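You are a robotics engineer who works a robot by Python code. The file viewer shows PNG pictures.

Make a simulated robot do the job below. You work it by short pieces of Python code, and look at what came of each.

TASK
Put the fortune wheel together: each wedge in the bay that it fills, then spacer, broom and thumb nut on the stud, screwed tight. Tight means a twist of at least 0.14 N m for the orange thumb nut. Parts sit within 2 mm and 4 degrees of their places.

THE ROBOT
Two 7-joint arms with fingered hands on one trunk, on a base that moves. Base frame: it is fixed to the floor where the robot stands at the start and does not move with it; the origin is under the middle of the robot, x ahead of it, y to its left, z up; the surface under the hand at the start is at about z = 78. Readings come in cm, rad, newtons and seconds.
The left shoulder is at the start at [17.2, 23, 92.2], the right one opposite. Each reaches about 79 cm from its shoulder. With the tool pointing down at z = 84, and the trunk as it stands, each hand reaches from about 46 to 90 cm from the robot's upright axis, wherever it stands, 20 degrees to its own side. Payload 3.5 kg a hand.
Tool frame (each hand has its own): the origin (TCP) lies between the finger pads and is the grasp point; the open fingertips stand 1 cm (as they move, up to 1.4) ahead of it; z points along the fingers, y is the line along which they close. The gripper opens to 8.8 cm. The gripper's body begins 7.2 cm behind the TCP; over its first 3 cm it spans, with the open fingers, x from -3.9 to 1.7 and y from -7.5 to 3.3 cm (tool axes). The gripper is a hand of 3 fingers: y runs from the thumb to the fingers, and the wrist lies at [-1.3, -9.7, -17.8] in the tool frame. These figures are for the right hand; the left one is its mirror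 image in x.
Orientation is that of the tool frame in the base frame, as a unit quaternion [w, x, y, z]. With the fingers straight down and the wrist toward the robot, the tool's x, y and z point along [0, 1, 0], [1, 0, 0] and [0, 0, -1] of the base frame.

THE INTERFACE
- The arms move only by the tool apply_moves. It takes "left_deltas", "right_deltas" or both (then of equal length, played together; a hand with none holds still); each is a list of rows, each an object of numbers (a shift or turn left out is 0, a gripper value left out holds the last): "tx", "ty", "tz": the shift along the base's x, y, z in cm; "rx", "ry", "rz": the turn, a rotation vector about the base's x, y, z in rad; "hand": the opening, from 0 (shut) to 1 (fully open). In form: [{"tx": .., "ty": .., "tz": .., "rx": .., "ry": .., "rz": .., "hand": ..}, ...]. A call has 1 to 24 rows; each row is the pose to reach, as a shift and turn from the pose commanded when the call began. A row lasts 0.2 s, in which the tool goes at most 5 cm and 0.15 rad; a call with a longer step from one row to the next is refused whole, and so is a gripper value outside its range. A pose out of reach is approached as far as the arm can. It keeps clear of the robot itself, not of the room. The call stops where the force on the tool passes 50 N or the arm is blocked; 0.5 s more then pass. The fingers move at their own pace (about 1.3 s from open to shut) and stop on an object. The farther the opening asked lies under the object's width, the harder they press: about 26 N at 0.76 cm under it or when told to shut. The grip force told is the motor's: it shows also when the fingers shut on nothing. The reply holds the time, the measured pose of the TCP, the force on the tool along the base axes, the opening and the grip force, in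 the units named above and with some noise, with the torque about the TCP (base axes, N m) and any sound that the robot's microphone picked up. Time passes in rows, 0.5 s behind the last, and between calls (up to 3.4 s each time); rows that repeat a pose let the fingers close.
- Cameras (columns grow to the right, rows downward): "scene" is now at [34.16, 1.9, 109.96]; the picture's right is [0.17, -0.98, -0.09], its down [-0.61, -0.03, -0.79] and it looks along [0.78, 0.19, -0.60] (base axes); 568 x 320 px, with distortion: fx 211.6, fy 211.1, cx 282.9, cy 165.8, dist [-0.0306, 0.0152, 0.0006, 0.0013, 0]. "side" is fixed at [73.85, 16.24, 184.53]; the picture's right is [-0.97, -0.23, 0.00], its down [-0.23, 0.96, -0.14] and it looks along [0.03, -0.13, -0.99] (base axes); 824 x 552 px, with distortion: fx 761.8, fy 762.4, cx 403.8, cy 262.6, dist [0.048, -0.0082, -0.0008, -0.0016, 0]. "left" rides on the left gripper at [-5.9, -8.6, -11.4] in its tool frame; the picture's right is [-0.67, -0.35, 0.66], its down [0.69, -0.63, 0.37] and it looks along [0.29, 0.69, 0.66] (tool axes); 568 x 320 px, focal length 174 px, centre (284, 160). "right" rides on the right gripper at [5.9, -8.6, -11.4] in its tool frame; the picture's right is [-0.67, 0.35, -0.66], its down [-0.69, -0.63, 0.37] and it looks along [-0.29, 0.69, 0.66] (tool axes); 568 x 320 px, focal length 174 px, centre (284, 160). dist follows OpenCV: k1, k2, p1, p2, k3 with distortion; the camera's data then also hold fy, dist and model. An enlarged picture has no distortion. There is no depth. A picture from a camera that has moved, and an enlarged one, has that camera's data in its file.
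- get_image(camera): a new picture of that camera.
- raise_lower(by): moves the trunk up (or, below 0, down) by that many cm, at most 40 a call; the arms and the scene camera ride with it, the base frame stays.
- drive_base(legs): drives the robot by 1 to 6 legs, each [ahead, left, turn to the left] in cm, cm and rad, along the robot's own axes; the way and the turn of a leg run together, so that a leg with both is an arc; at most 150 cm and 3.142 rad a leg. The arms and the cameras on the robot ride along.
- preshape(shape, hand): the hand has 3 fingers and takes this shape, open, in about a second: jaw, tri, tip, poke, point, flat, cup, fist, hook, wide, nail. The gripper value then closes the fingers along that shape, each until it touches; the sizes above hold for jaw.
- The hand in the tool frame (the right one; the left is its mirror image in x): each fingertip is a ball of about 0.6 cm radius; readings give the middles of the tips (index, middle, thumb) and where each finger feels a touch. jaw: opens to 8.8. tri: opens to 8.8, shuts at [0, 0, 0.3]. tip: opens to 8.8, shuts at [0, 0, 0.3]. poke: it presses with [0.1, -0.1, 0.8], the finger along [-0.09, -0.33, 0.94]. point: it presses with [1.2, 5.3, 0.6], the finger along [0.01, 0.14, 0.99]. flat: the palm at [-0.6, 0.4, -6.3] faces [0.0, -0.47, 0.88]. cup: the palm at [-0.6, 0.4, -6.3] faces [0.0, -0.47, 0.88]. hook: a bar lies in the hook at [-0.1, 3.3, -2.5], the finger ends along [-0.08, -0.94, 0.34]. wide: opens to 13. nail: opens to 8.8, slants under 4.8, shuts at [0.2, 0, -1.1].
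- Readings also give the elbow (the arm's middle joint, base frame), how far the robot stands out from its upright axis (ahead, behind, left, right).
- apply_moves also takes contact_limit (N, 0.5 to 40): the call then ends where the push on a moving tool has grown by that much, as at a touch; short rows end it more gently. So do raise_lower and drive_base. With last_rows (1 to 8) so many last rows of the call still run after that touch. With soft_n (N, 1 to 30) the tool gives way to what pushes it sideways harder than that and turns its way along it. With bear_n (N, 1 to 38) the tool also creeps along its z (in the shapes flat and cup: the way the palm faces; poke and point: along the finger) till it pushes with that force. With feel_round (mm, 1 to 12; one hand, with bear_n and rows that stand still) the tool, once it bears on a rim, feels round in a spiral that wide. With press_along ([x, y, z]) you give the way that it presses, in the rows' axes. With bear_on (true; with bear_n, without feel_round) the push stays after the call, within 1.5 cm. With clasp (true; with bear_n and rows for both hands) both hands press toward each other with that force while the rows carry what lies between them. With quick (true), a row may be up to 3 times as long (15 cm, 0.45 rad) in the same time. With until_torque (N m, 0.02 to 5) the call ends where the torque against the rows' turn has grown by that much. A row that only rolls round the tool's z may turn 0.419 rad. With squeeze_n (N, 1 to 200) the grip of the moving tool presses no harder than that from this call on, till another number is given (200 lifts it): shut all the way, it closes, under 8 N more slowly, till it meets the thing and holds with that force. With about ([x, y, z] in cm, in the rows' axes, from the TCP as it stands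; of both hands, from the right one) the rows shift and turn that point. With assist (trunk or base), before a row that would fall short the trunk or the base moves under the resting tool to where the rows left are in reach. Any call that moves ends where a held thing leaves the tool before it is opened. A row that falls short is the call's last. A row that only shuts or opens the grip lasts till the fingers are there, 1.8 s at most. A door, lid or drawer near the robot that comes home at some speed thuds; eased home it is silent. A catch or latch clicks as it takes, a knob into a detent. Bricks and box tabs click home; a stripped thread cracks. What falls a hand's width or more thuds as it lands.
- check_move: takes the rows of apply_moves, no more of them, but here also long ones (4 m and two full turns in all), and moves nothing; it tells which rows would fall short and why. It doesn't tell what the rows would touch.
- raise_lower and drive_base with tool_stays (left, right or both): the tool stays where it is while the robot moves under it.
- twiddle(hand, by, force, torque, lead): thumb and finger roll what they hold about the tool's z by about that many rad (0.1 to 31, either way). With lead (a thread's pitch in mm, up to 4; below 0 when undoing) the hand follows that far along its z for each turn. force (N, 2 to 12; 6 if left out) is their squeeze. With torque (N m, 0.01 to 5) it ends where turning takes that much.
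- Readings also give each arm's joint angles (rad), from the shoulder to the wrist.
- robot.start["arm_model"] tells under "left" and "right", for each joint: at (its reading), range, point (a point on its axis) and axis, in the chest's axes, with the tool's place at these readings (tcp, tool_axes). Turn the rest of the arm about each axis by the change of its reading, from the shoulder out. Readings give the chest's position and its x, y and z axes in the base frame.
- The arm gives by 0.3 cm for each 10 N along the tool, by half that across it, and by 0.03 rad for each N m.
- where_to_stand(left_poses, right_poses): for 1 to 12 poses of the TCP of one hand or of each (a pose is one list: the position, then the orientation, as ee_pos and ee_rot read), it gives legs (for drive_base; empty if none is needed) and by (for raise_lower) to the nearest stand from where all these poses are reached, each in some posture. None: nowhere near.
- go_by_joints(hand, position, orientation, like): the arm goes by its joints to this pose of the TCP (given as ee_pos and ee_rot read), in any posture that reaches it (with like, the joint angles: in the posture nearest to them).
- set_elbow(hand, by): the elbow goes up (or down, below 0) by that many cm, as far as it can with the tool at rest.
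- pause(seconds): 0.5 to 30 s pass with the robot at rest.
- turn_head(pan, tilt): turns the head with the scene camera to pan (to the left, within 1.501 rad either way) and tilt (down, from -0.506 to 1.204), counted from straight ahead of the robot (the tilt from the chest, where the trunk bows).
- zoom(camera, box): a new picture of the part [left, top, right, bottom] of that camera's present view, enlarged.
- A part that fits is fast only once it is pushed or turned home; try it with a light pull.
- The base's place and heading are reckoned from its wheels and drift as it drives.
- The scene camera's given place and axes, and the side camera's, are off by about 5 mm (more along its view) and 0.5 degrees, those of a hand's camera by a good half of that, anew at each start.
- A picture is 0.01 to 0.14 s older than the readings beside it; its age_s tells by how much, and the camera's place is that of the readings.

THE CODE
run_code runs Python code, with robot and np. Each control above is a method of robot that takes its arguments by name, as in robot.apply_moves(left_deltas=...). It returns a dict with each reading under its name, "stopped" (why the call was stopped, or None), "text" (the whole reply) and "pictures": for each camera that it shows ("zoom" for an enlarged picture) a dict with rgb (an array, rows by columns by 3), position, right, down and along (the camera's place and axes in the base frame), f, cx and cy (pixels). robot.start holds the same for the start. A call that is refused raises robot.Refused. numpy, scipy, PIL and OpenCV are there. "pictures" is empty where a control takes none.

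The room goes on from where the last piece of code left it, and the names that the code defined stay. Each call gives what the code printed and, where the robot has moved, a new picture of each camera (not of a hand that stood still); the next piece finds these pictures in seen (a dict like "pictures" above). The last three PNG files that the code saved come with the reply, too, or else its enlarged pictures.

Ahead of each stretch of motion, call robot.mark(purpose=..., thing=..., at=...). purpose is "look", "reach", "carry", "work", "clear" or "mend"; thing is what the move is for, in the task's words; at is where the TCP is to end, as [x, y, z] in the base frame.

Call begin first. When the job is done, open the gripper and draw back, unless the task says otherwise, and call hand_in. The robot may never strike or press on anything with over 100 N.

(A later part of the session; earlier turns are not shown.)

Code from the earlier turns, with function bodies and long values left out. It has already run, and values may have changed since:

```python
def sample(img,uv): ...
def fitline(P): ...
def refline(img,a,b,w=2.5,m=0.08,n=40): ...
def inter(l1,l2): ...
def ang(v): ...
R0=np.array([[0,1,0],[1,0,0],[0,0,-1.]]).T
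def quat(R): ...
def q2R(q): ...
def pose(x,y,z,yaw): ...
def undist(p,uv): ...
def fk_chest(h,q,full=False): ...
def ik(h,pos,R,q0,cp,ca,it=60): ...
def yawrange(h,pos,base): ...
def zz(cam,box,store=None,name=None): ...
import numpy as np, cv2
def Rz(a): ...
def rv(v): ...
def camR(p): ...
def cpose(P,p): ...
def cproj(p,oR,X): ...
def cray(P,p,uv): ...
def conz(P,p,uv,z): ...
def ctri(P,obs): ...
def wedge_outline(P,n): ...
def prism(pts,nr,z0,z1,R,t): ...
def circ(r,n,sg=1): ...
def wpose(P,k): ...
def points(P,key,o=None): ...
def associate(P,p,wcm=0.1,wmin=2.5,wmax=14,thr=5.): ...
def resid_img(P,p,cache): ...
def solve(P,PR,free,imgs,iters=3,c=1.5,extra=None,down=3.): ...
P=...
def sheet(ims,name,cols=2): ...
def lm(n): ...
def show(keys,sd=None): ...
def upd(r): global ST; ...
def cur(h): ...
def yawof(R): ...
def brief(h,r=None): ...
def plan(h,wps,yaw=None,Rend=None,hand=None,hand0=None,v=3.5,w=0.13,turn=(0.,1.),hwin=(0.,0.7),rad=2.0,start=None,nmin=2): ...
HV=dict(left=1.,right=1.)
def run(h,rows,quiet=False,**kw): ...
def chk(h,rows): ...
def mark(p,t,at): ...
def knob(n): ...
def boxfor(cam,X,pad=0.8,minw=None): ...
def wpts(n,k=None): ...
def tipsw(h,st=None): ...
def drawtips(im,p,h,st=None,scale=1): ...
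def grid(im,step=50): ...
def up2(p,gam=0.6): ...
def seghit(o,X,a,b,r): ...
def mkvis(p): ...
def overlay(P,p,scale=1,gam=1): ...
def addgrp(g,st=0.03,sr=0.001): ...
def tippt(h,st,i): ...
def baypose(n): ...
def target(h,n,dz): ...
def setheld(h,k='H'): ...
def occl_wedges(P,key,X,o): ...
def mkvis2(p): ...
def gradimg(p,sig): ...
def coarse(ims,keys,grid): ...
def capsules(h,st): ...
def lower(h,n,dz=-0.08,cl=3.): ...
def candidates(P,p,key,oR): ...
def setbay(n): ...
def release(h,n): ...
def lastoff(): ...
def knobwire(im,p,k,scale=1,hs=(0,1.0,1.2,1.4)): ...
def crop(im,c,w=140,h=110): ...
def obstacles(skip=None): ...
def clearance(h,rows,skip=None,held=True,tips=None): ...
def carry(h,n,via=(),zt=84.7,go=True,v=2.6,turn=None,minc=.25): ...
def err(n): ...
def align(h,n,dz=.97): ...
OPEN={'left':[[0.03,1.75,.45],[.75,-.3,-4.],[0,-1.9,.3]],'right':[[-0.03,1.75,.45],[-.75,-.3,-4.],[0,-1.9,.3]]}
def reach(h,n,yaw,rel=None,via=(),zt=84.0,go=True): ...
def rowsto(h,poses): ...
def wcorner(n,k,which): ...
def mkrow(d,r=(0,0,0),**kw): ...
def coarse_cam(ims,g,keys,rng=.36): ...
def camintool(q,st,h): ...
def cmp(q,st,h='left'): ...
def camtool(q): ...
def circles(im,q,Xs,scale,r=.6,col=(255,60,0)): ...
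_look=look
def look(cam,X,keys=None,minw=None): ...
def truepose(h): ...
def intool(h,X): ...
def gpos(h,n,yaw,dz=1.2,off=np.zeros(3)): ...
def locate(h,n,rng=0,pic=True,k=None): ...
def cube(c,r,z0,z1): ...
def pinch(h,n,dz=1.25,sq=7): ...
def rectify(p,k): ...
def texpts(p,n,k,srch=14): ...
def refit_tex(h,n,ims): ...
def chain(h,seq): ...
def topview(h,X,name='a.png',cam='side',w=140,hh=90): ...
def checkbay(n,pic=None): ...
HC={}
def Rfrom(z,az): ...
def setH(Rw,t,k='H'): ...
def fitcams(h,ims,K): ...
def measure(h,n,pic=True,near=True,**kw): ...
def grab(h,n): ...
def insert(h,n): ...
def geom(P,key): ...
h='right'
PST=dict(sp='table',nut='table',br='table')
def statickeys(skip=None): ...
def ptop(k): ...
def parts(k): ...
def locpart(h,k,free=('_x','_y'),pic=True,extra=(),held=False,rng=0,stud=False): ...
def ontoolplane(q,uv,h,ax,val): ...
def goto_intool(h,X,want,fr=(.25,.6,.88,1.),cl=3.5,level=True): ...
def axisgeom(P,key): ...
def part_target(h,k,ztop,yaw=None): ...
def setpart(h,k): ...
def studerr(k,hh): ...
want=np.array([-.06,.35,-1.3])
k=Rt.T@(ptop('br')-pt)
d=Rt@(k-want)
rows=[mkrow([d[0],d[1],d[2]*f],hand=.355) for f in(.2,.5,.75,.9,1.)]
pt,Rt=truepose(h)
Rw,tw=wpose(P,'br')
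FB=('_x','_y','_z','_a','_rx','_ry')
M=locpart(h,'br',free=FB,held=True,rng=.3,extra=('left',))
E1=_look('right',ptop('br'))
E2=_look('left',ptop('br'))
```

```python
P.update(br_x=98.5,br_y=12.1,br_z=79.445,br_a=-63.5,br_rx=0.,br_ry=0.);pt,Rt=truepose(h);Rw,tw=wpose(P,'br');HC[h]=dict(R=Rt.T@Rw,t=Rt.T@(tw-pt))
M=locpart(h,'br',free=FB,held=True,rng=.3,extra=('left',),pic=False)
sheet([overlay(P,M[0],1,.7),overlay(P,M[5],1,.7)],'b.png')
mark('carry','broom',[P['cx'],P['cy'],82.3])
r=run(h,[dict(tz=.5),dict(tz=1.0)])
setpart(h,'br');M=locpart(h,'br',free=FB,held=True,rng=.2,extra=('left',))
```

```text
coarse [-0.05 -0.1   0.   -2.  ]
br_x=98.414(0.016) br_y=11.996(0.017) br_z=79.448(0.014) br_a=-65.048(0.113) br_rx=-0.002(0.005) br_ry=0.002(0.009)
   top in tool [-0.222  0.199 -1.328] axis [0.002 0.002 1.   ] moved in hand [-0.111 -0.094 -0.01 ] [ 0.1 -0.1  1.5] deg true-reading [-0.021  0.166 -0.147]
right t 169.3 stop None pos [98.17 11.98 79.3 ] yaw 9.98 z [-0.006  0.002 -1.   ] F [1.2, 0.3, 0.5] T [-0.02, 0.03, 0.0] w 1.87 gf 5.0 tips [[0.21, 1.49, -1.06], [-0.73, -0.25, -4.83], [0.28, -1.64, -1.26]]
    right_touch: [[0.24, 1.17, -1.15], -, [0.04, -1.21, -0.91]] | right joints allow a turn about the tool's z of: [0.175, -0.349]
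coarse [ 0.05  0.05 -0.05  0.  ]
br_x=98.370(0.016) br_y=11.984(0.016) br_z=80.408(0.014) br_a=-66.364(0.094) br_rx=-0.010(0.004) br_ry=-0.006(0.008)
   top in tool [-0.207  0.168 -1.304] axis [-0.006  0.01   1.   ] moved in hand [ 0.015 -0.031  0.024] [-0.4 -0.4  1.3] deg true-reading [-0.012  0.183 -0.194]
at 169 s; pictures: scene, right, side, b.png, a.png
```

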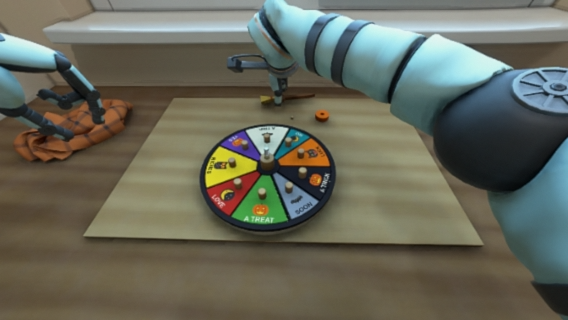

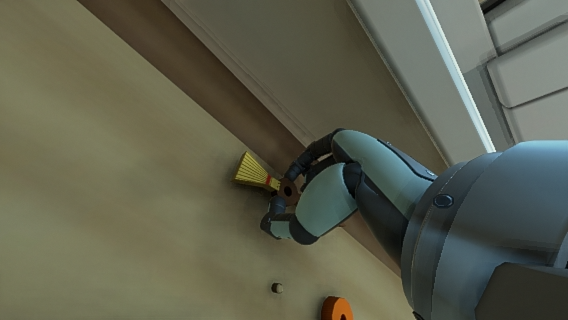

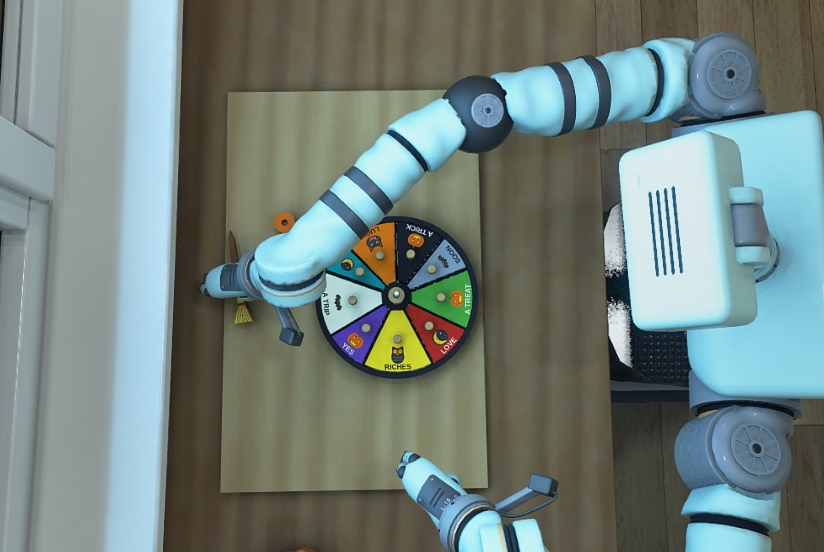

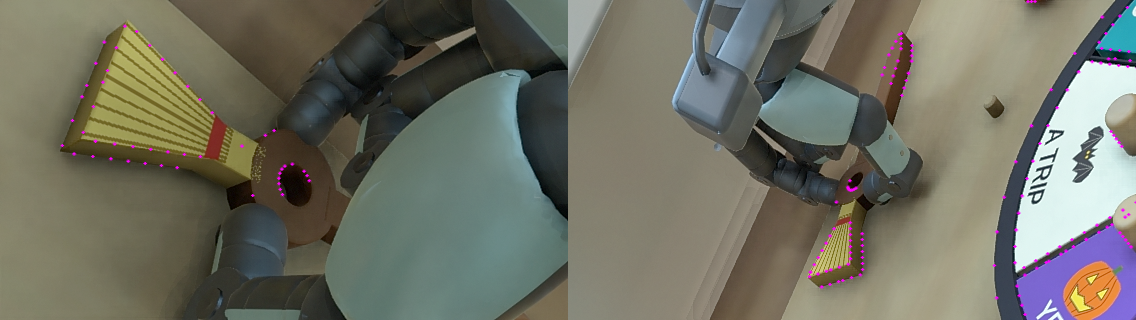

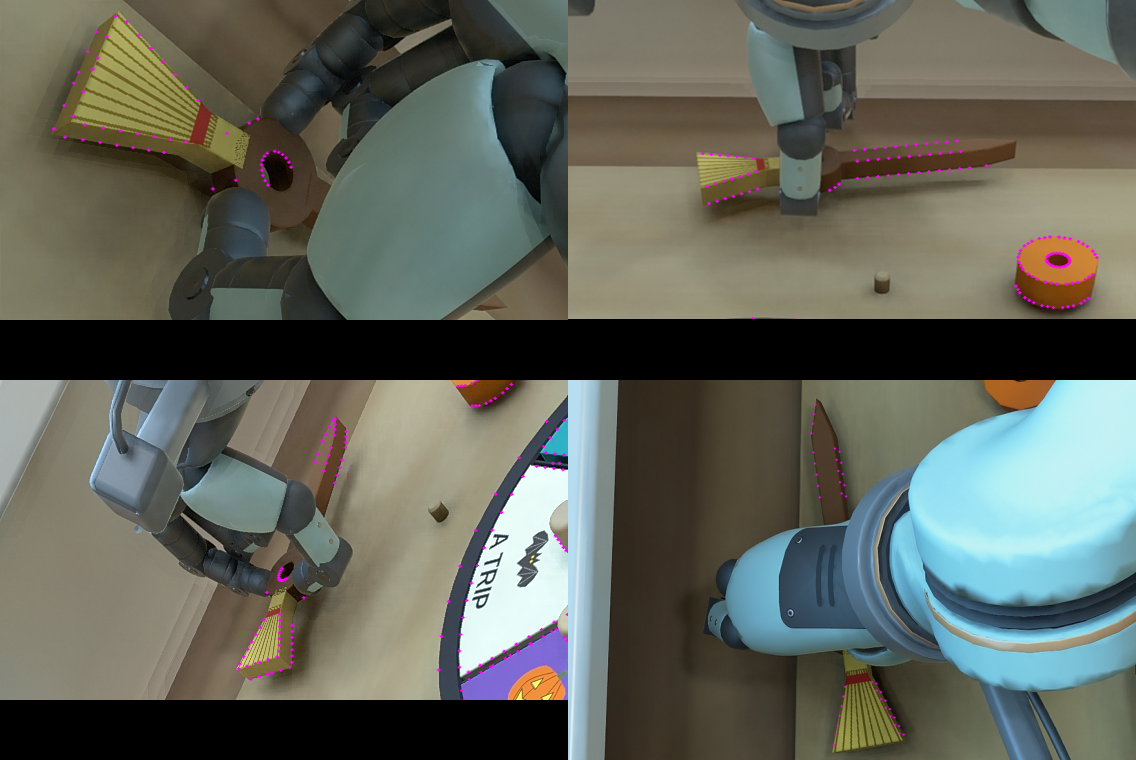

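```python
d,dR=part_target(h,'br',P['zst']+.5+P['br_h'],yaw=-33);p,R=cur(h);e=p+d+[0,0,-.0]
rows=plan(h,[p+[-1.2,-.3,2.0],[88,9.5,e[2]+.5],[e[0],e[1],e[2]+.5],e],Rend=dR@R,v=3.0,rad=2.0,turn=(.15,.9))
c=robot.check_move(right_deltas=rows)['text'];print(len(rows),c,e)
if c.startswith('every'):
    r=run(h,rows)
    if r['stopped'] is None:
        setpart(h,'br');M=locpart(h,'br',free=FB,held=True,rng=.25,stud=True,extra=('left',));studerr('br',P['br_h'])
```

```text
10 every row is in reach
right fingertips at the last pose, as now bent (base frame): [[78.4, 7.3, 85.9], [76.4, 7.4, 89.6], [75.7, 9.0, 86.0]] [76.974  7.875 84.932]
right t 172.3 stop None pos [77.01  7.93 84.85] yaw -32.87 z [ 0.002  0.013 -1.   ] F [0.0, 0.7, -0.8] T [0.0, 0.0, 0.01] w 1.83 gf 5.3 tips [[0.16, 1.44, -1.11], [-0.73, -0.25, -4.83], [0.19, -1.59, -1.25]]
    right_touch: [[0.11, 1.06, -1.01], -, [0.07, -1.24, -0.98]] | right joints allow a turn about the tool's z of: [1.047, -1.745]
coarse [-0.   -0.   -0.05  0.  ]
br_x=77.089(0.010) br_y=7.884(0.009) br_z=85.943(0.012) br_a=-109.709(0.134) br_rx=0.001(0.004) br_ry=0.008(0.010)
   top in tool [-0.218  0.173 -1.302] axis [ 0.008 -0.001  1.   ] moved in hand [-0.011  0.006  0.002] [0.8 0.1 0.5] deg true-reading [ 0.053  0.247 -0.206]
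   bottom - stud top [0.091 0.118 0.406] tilt deg [ 0.48 -0.06]
at 172 s; pictures: scene, right, side, a.png
```

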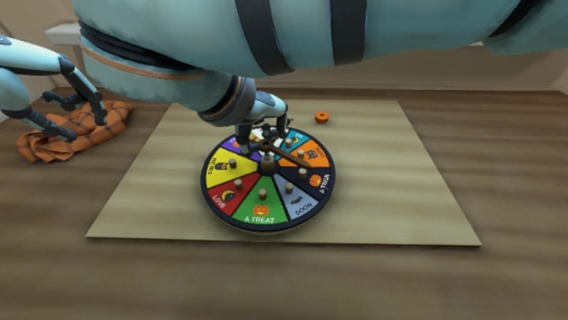

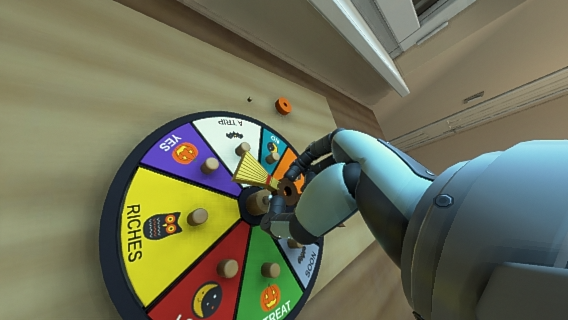

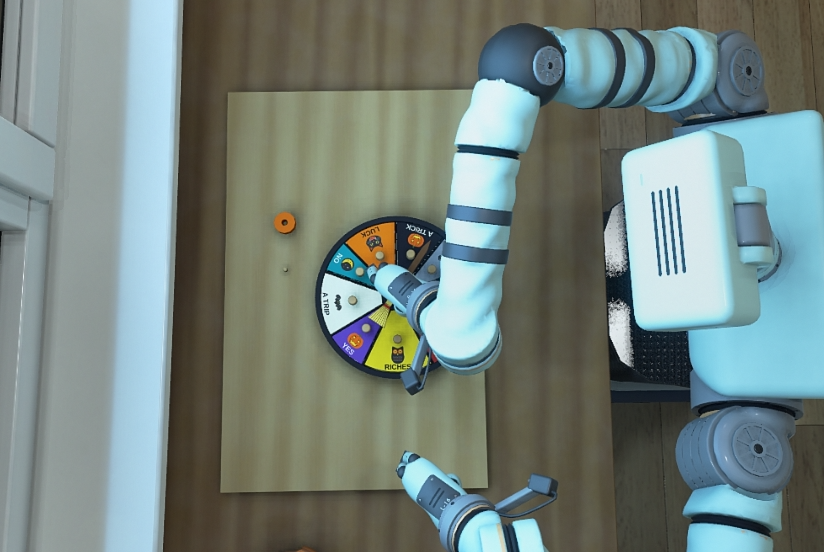

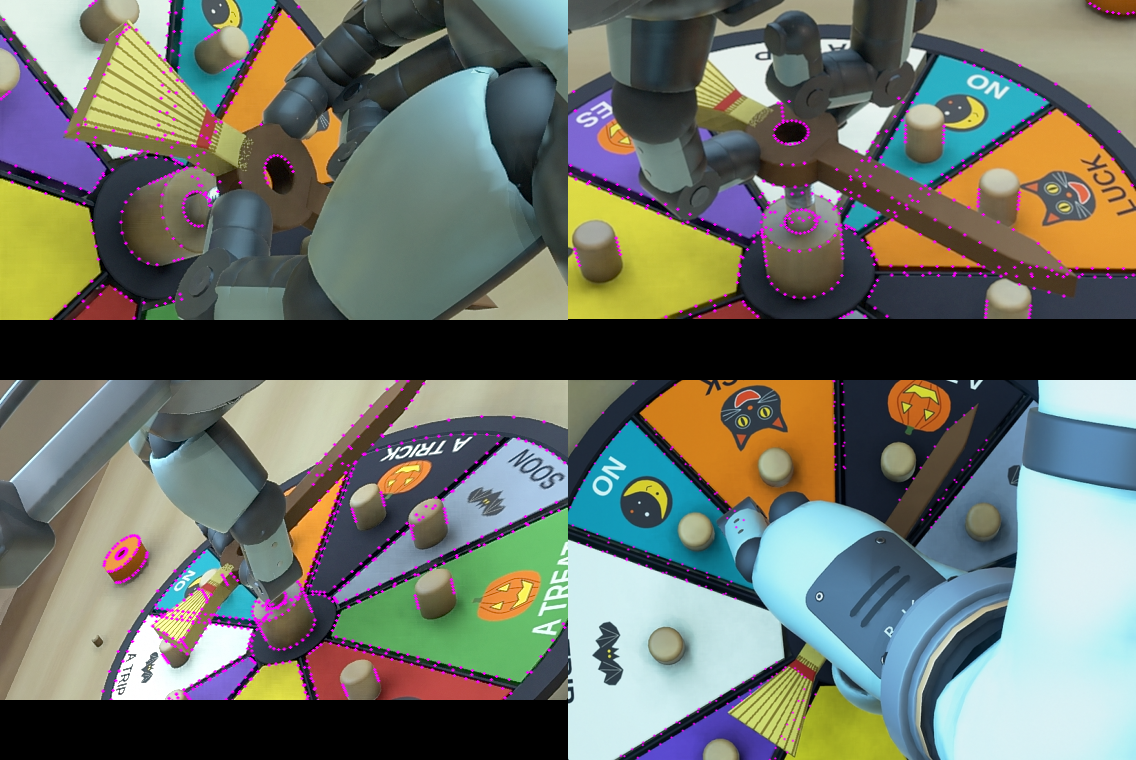

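```python
print(PST, h)
print({k:(np.round(v,3) if not isinstance(v,(str,dict)) else v) for k,v in P.items() if k.startswith(('br','nut','sp','z','c'))})
brief('right')
```

```text
{'sp': 'stud', 'nut': 'table', 'br': 'hand'} right
{'zb': np.float64(78.667), 'cx': np.float64(76.991), 'cy': np.float64(7.767), 'ca': np.float64(104.792), 'zf': np.float64(79.886), 'zr': np.float64(80.627), 'zh': np.float64(80.673), 'zs': np.float64(80.428), 'zst': np.float64(84.752), 'sp_x': np.float64(77.022), 'sp_y': np.float64(7.822), 'sp_z': np.float64(82.677), 'nut_x': np.float64(94.731), 'nut_y': np.float64(1.381), 'nut_z': np.float64(80.063), 'br_x': np.float64(77.089), 'br_y': np.float64(7.884), 'br_z': np.float64(85.943), 'sp_ro': np.float64(1.092), 'sp_ri': np.float64(0.443), 'sp_h': np.float64(1.998), 'nut_ro': np.float64(1.506), 'nut_ri': np.float64(0.432), 'nut_h': np.float64(1.065), 'nut_a': np.float64(29.408), 'br_ro': np.float64(1.197), 'br_ri': np.float64(0.442), 'br_h': np.float64(0.784), 'br_a': np.float64(-109.709), 'br_w': np.float64(0.405), 'br_l': np.float64(7.029), 'br_lt': np.float64(8.328), 'br_lb': np.float64(4.602), 'br_wb': np.float64(1.299), 'br_nb': np.float64(2.07), 'sp_a': np.float64(0.072), 'sp_rx': np.float64(0.0), 'sp_ry': np.float64(0.0), 'br_rx': np.float64(0.001), 'br_ry': np.float64(0.008)}
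right t 172.3 stop None pos [77.01  7.93 84.85] yaw -32.87 z [ 0.002  0.013 -1.   ] F [0.0, 0.7, -0.8] T [0.0, 0.0, 0.01] w 1.83 gf 5.3 tips [[0.16, 1.44, -1.11], [-0.73, -0.25, -4.83], [0.19, -1.59, -1.25]]
    right_touch: [[0.11, 1.06, -1.01], -, [0.07, -1.24, -0.98]] | right joints allow a turn about the tool's z of: [1.047, -1.745]
at 172 s; pictures: none, as the robot has not moved
```

```python
FB=('_x','_y','_z','_a','_rx','_ry')
ims=locpart('right','br',free=FB,held=True,stud=True,extra=('left',))
eb,ax=studerr('br',P['br_h'])
```

```text
br_x=77.090(0.010) br_y=7.881(0.009) br_z=85.939(0.012) br_a=-109.712(0.136) br_rx=0.001(0.004) br_ry=0.008(0.009)
   top in tool [-0.218  0.176 -1.298] axis [ 0.008 -0.001  1.   ] moved in hand [-0.001  0.003  0.004] [-0. -0.  0.] deg true-reading [ 0.053  0.246 -0.205]
   bottom - stud top [0.093 0.114 0.403] tilt deg [ 0.45 -0.03]
at 172 s; pictures: a.png
```

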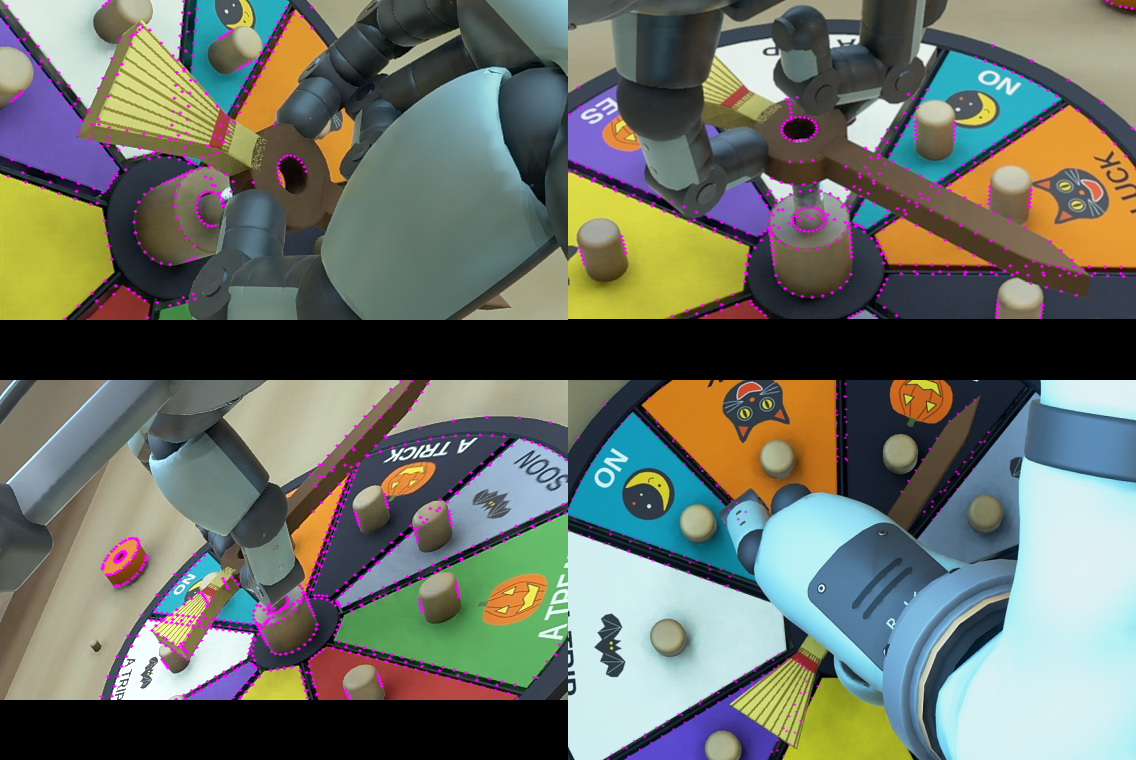

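```python
p,R=cur('right')
rr=np.cross(ax,[0,0,1.]); d=np.array([-eb[0],-eb[1],0])
mark('carry','broom',p+d+[0,0,-2.45])
rows=[mkrow(d+[0,0,z],rr) for z in(-.1,-.3,-.5,-.8,-1.2,-1.6,-1.95,-2.2)]
r=run('right',rows,contact_limit=3.)
print(cur('right')[0]-p)
ims=locpart('right','br',free=FB,held=True,stud=True,extra=('left',))
eb,ax=studerr('br',P['br_h'])
```

```text
right t 174.3 stop None pos [76.91  7.94 82.56] yaw -32.77 z [ 0.01  0.01 -1.  ] F [-0.3, 1.0, 0.0] T [0.01, -0.02, -0.03] w 1.82 gf 4.8 tips [[0.16, 1.44, -1.11], [-0.73, -0.25, -4.83], [0.03, -1.62, -1.16]]
    right_touch: [[0.14, 1.11, -1.13], -, [-0.04, -1.2, -1.03]] | right joints allow a turn about the tool's z of: [1.222, -1.745]
[-0.1   0.01 -2.29]
br_x=76.998(0.009) br_y=7.765(0.010) br_z=83.700(0.012) br_a=-107.532(0.119) br_rx=-0.008(0.004) br_ry=0.005(0.010)
   top in tool [-0.258  0.191 -1.286] axis [0.005 0.008 1.   ] moved in hand [-0.04   0.015  0.012] [-0.1 -0.6 -2.2] deg true-reading [ 0.079  0.163 -0.143]
   bottom - stud top [ 0.003 -0.009 -1.837] tilt deg [0.28 0.47]
at 174 s; pictures: scene, right, side, a.png
```

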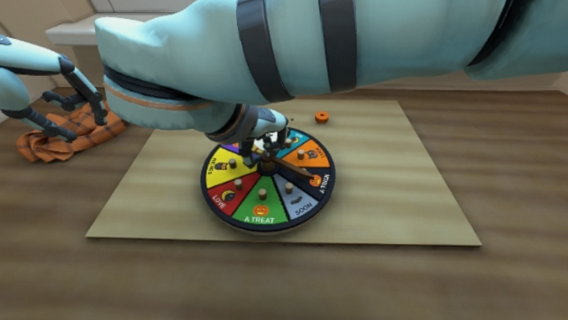

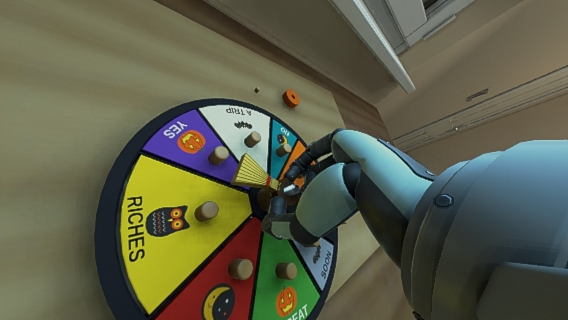

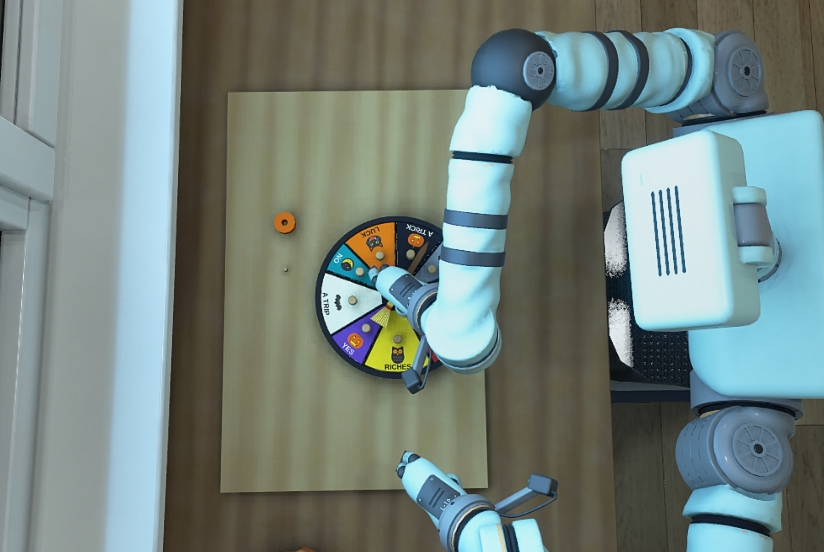

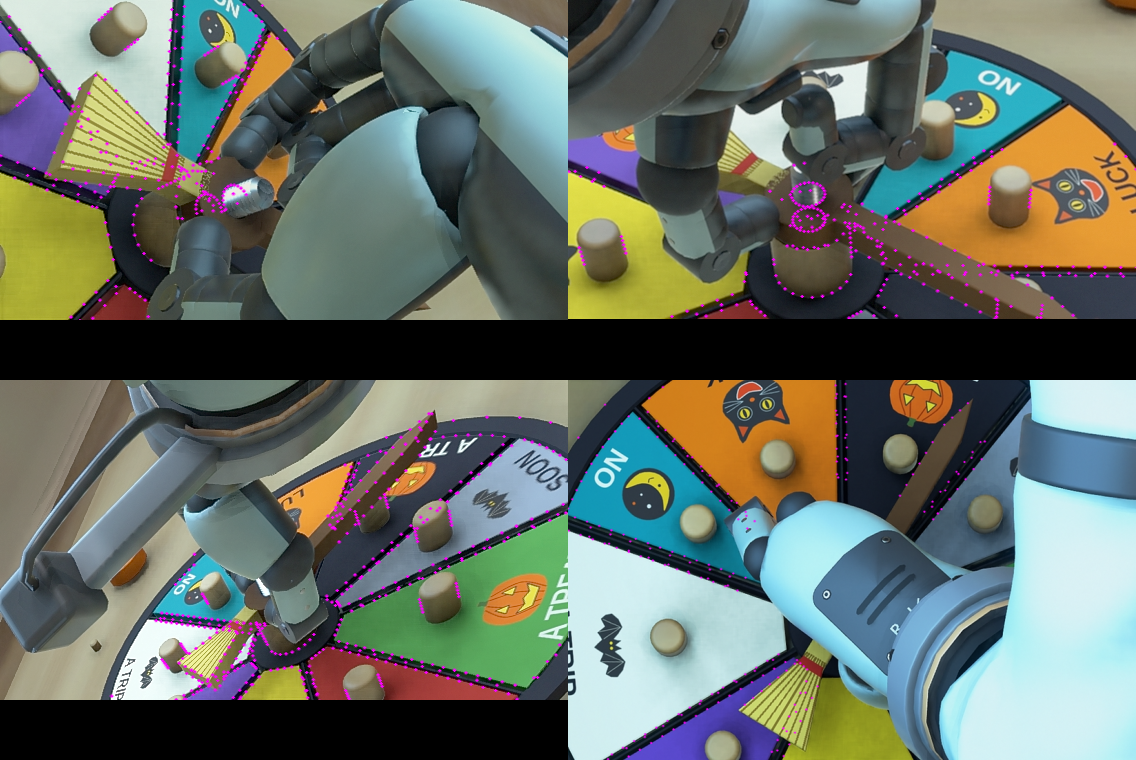

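```python
X=np.array([[P['cx'],P['cy'],z] for z in(83.6,84.9)])
z1=robot.zoom(camera='right',box=[270,170,320,205])['pictures']['zoom']
print(z1['rgb'].shape,z1['f'],z1['position'])
from PIL import Image
Image.fromarray(z1['rgb']).resize((z1['rgb'].shape[1]*2,z1['rgb'].shape[0]*2),Image.LANCZOS).save('a.png')
```

```text
(320, 568, 3) 1586.1 [72.88 17.25 93.96]
at 174 s; pictures: a.png
```

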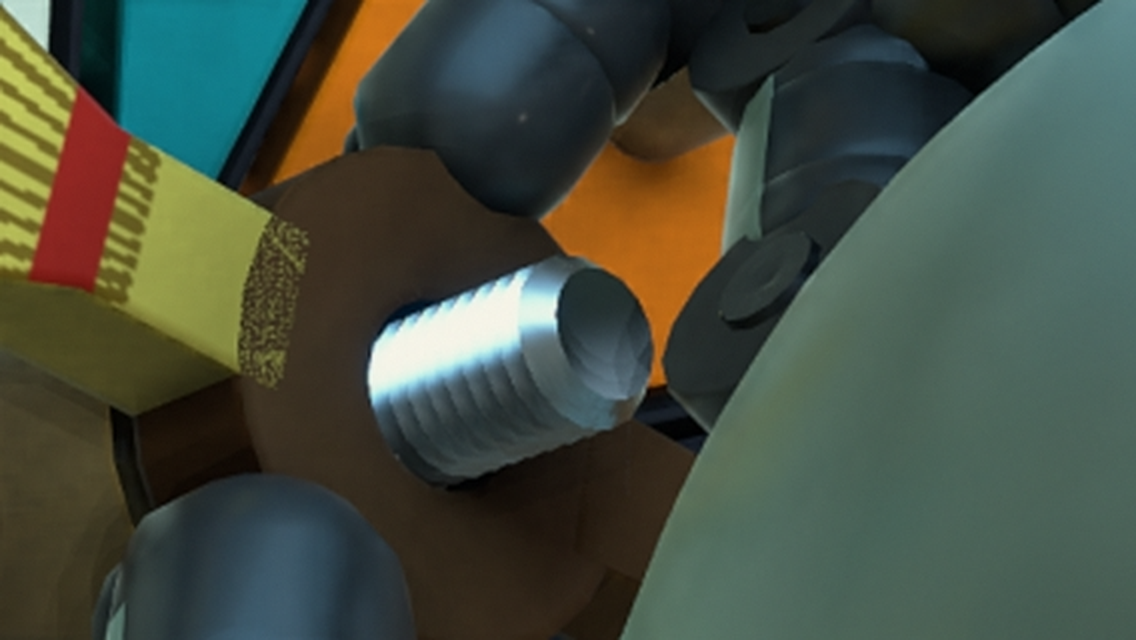

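```python
im=z1; C=np.array(im['position']);Rr=np.array([im['right'],im['down'],im['along']])
def pj(X):
    q=(X-C)@Rr.T; return np.c_[im['cx']+im['f']*q[:,0]/q[:,2],im['cy']+im['f']*q[:,1]/q[:,2]]
zs=np.arange(83.6,84.9,.005)
off=np.array([0.079,0.163,-0.143])
print(pj(np.array([[P['cx'],P['cy'],84.75],[P['cx'],P['cy'],83.7]])-off)*2)
from scipy.ndimage import map_coordinates, gaussian_filter1d
g=im['rgb'].astype(float).mean(2)
az=np.arctan2(C[1]-P['cy'],C[0]-P['cx'])
for da in(0.2,0.5,0.8,-.3):
    X=np.c_[np.full_like(zs,P['cx']+.4*np.cos(az+da)),np.full_like(zs,P['cy']+.4*np.sin(az+da)),zs]-off
    uv=pj(X);v=map_coordinates(g,[uv[:,1],uv[:,0]],order=1);v=gaussian_filter1d(v,2)-gaussian_filter1d(v,15)
    mn=[i for i in range(3,len(v)-3) if v[i]==v[i-3:i+4].min() and v[i]<-1]
    print(da,uv[[0,-1]].round()*2,zs[mn].round(3),np.diff(zs[mn]).round(3))
```

```text
[[632.178 287.136]
 [468.99  351.884]]
0.2 [[404. 398.]
 [608. 318.]] [83.725 83.85  83.98  84.105 84.225 84.36  84.625] [0.125 0.13  0.125 0.12  0.135 0.265]
0.5 [[420. 420.]
 [624. 342.]] [83.695 83.815 83.94  84.065 84.19  84.31  84.585 84.885] [0.12  0.125 0.125 0.125 0.12  0.275 0.3  ]
0.8 [[438. 436.]
 [644. 358.]] [83.73  83.85  83.975 84.1   84.15  84.225 84.27  84.505 84.75 ] [0.12  0.125 0.125 0.05  0.075 0.045 0.235 0.245]
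-0.3 [[388. 356.]
 [592. 274.]] [84.745] []
at 174 s; pictures: none, as the robot has not moved
```

```python
p,R=cur('right')
mark('carry','broom',p+[0,0,-.25])
r=run('right',[mkrow([0,0,z]) for z in(-.13,-.26)],contact_limit=3.)
print(cur('right')[0]-p)
ims=locpart('right','br',free=FB,held=True,stud=True,extra=('left',))
eb,ax=studerr('br',P['br_h'])
print(OPEN)
```

```text
right t 175.1 stop None pos [77.04  7.85 82.29] yaw -32.77 z [ 0.01  0.01 -1.  ] F [-0.4, -0.3, 1.2] T [-0.02, 0.02, 0.0] w 1.82 gf 4.9 tips [[0.16, 1.44, -1.11], [-0.73, -0.25, -4.83], [0.03, -1.62, -1.16]]
    right_touch: [[0.06, 1.11, -1.08], -, [-0.03, -1.24, -0.99]] | right joints allow a turn about the tool's z of: [1.222, -1.745]
[ 0.13 -0.09 -0.27]
br_x=76.997(0.010) br_y=7.762(0.010) br_z=83.507(0.013) br_a=-107.471(0.126) br_rx=-0.003(0.004) br_ry=0.009(0.010)
   top in tool [-0.255  0.184 -1.317] axis [0.009 0.003 1.   ] moved in hand [ 0.003 -0.007 -0.03 ] [ 0.3  0.1 -0. ] deg true-reading [-0.047  0.245 -0.095]
   bottom - stud top [-0.002 -0.008 -2.03 ] tilt deg [0.53 0.19]
{'left': [[0.03, 1.75, 0.45], [0.75, -0.3, -4.0], [0, -1.9, 0.3]], 'right': [[-0.03, 1.75, 0.45], [-0.75, -0.3, -4.0], [0, -1.9, 0.3]]}
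at 175 s; pictures: scene, side, a.png
```

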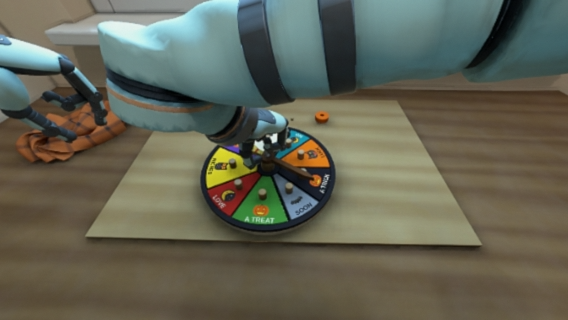

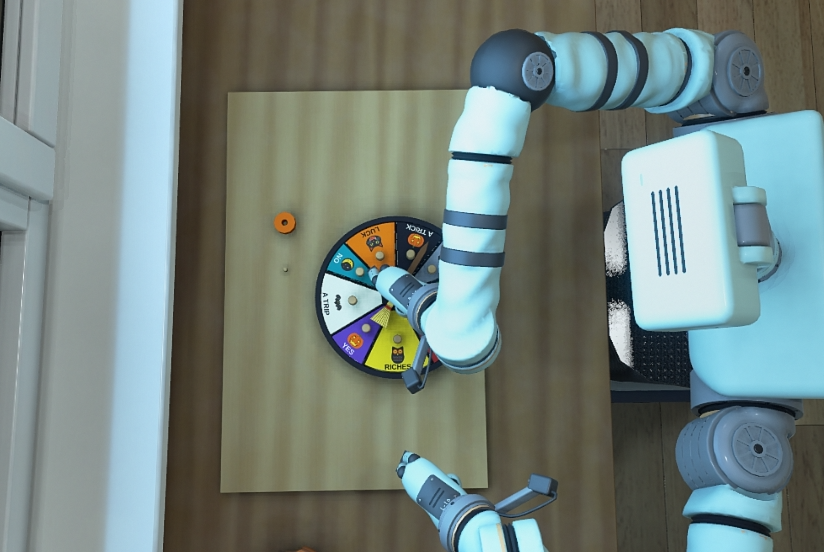

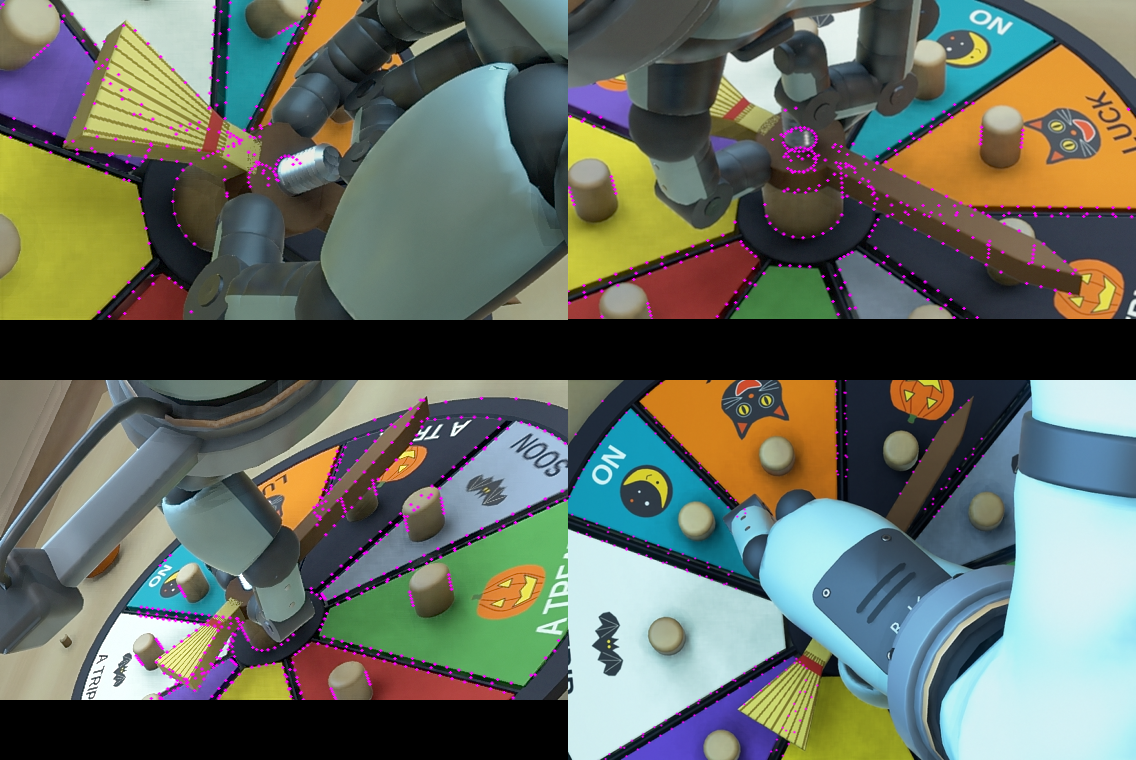

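```python
p,R=cur('right')
yawN=-30.6
Rn=Rz(yawN)@R0
nut=np.array([P['nut_x'],P['nut_y'],P['nut_z']])
hov=nut-Rn@np.array([-.05,.25,0]);hov[2]=83.6
rows=[dict(hand=.36)]+plan('right',[p+[0,0,4.6],[hov[0]-3,hov[1]+1.1,86.6],hov],yaw=yawN,v=3.2,rad=1.6)
print(len(rows));print(robot.check_move(right_deltas=rows)['text'].split('\n')[0])
mark('clear','broom',p+[0,0,4.6])
k=5
print(rows[:7])
```

```text
11
every row is in reach
[{'hand': 0.36}, {'tx': 0.0, 'ty': 0.0, 'tz': 1.2732, 'rx': -0.0006, 'ry': 0.0005, 'rz': 0.002}, {'tx': 0.1381, 'ty': -0.0495, 'tz': 3.8001, 'rx': -0.0017, 'ry': 0.0016, 'rz': 0.0061}, {'tx': 2.4856, 'ty': -0.8911, 'tz': 4.5503, 'rx': -0.0029, 'ry': 0.0029, 'rz': 0.0106}, {'tx': 5.1219, 'ty': -1.8362, 'tz': 4.4976, 'rx': -0.0042, 'ry': 0.0041, 'rz': 0.0151}, {'tx': 7.7582, 'ty': -2.7813, 'tz': 4.4448, 'rx': -0.0054, 'ry': 0.0053, 'rz': 0.0196}, {'tx': 10.3945, 'ty': -3.7264, 'tz': 4.3921, 'rx': -0.0066, 'ry': 0.0065, 'rz': 0.0241}]
at 175 s; pictures: scene, side
```

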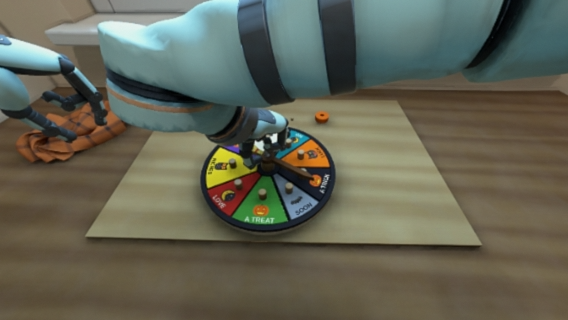

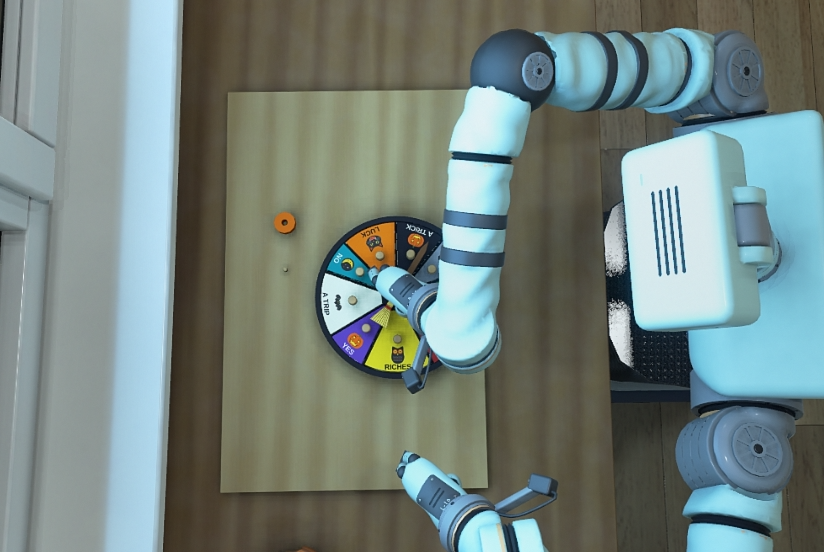

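```python
mark('clear','broom',p+[0,0,5])
r=run('right',[dict(hand=.36)]+[mkrow([0,0,z]) for z in(.9,2.6,4.2,5.)])
PST['br']='stud';HC.pop('right',None)
if r['stopped'] is None:
    mark('reach','thumb nut',hov)
    upd(robot.preshape(shape='tip',hand='right'));HV['right']=1.
    hov[2]=82.6
    rows=plan('right',[[hov[0]-3.5,hov[1]+1.3,86.6],hov],yaw=yawN,v=3.2,rad=3,hand=.47,hand0=1.,hwin=(0,1))
    r=run('right',rows)
    ims=locpart('right','nut',free=('_x','_y','_a'),extra=('left',))
    print(intool('right',np.array([P['nut_x'],P['nut_y'],P['nut_z']])))
```

```text
right t 177.4 stop None pos [76.75  7.86 87.38] yaw -32.77 z [ 0.01  0.01 -1.  ] F [0.3, 1.1, -0.6] T [-0.01, 0.04, 0.02] w 3.12 gf 0.1 tips [[0.07, 2.14, -0.96], [-0.75, -0.31, -3.92], [0.07, -2.18, -1.08]]
    right joints allow a turn about the tool's z of: [1.047, -1.745]
right t 180.4 stop None pos [94.81  1.61 82.41] yaw -30.67 z [ 0.001  0.007 -1.   ] F [0.1, 0.5, -0.1] T [0.04, -0.03, 0.0] w 4.1 gf 0.0 tips [[-0.03, 2.7, 0.33], [-0.82, -0.38, -4.08], [0.01, -2.72, 0.16]]
    right joints allow a turn about the tool's z of: [0.524, -1.222]
nut_x=94.719(0.016) nut_y=1.390(0.012) nut_a=29.434(1.699)
   top in tool [-0.395  0.187  2.257] axis [0. 0. 1.]  true-reading [-0.042  0.194 -0.086]
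[-0.395  0.187  2.257]
at 180 s; pictures: scene, right, side, a.png
```

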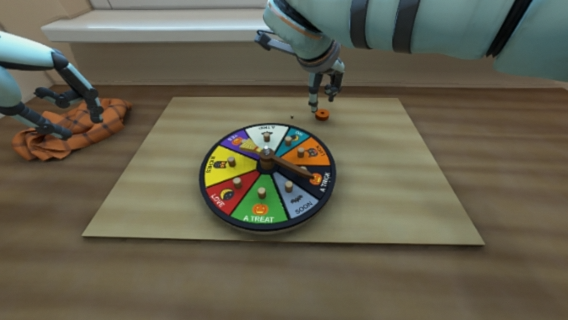

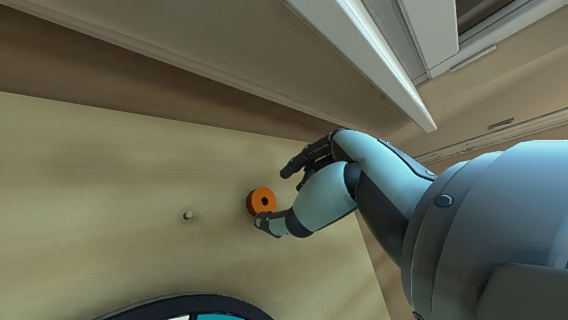

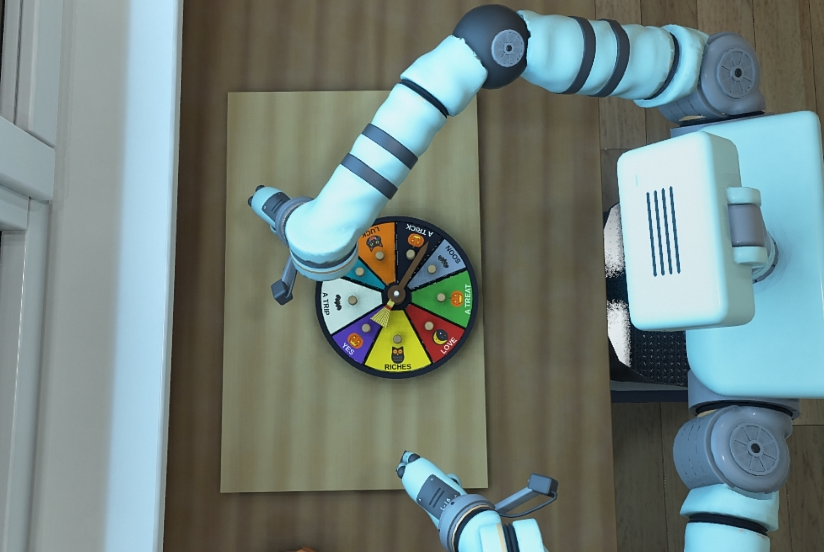

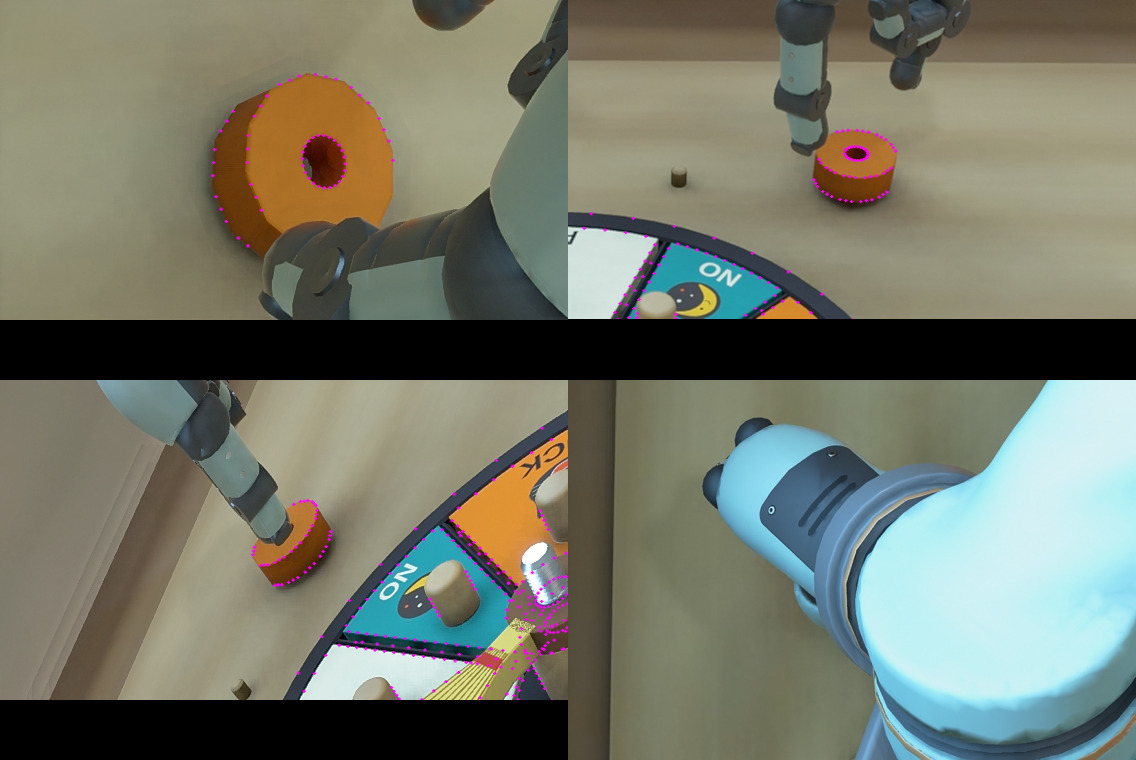

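```python
nut=np.array([P['nut_x'],P['nut_y'],P['nut_z']])
mark('reach','thumb nut',[nut[0],nut[1],80.])
r=goto_intool('right',nut,[-.05,.2,-.05]);brief('right')
ims=locpart('right','nut',free=('_x','_y','_a'),extra=('left',))
```

```text
right t 181.8 stop None pos [94.54  1.33 80.19] yaw -30.77 z [ 0.005 -0.004 -1.   ] F [-0.3, 0.7, 0.4] T [0.03, -0.02, -0.03] w 4.1 gf 0.0 tips [[-0.03, 2.7, 0.33], [-0.82, -0.38, -4.08], [0.01, -2.72, 0.16]]
    right joints allow a turn about the tool's z of: [0.524, -1.222]
nut_x=94.721(0.020) nut_y=1.385(0.015) nut_a=29.377(1.925)
   top in tool [-0.08   0.201 -0.003] axis [0. 0. 1.]  true-reading [ 0.049  0.226 -0.13 ]
at 182 s; pictures: scene, right, side, a.png
```

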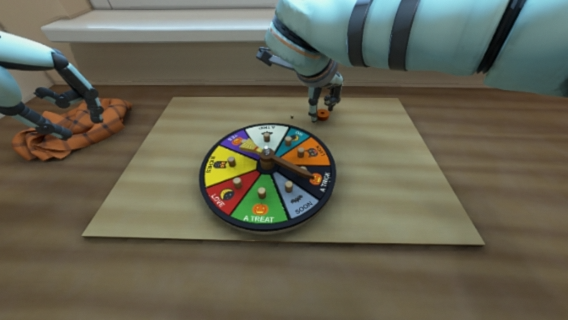

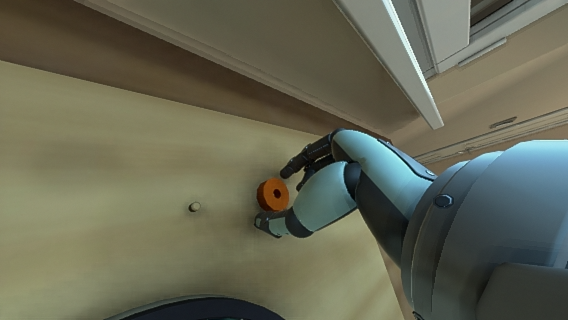

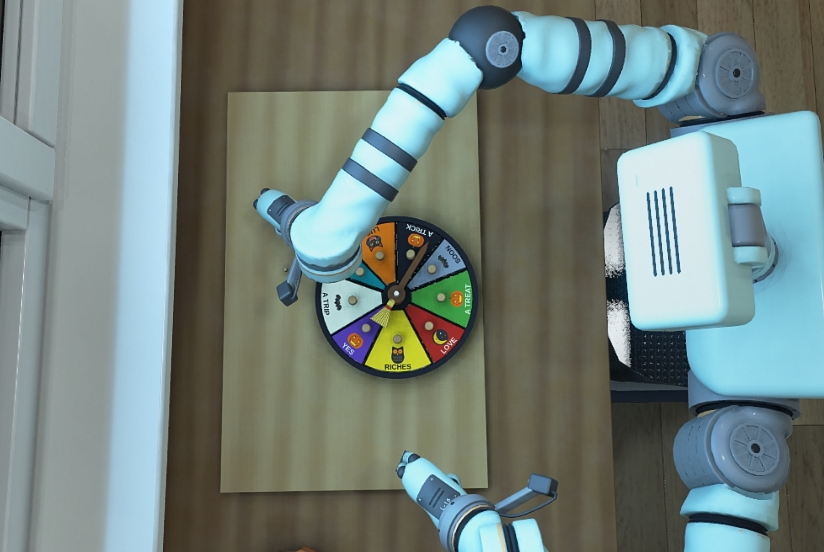

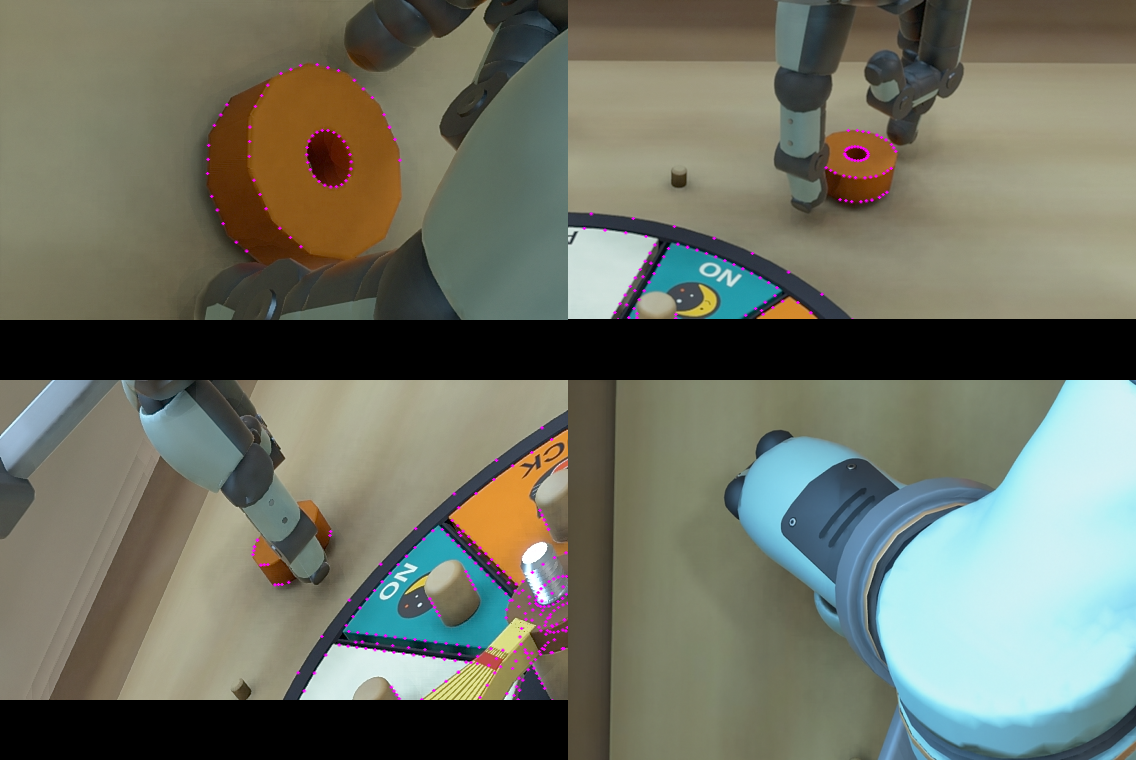

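```python
r=run('right',[dict(hand=0.)],squeeze_n=6)
ims=locpart('right','nut',free=('_x','_y','_z','_rx','_ry'),extra=('left',))
```

```text
right t 183.3 stop None pos [94.53  1.33 80.2 ] yaw -30.77 z [ 0.005 -0.004 -1.   ] F [0.2, 0.3, 0.1] T [-0.02, 0.0, -0.02] w 2.76 gf 5.7 tips [[-0.06, 1.75, 0.29], [-0.66, -0.28, -4.48], [0.01, -1.97, 0.22]]
    left_mean force: [0.01, -0.01, -0.11] | right_mean force: [0.08, 0.03, 0.14] | right_touch: [[-0.09, 1.37, 0.31], -, [0.0, -1.59, 0.21]] | right joints allow a turn about the tool's z of: [0.524, -1.222]
nut_x=94.740(0.040) nut_y=1.360(0.017) nut_z=80.098(0.027) nut_rx=-0.002(0.012) nut_ry=-0.008(0.011)
   top in tool [-0.098  0.213 -0.061] axis [-0.008  0.002  1.   ]  true-reading [ 0.077  0.223 -0.164]
at 183 s; pictures: scene, right, side, a.png
```

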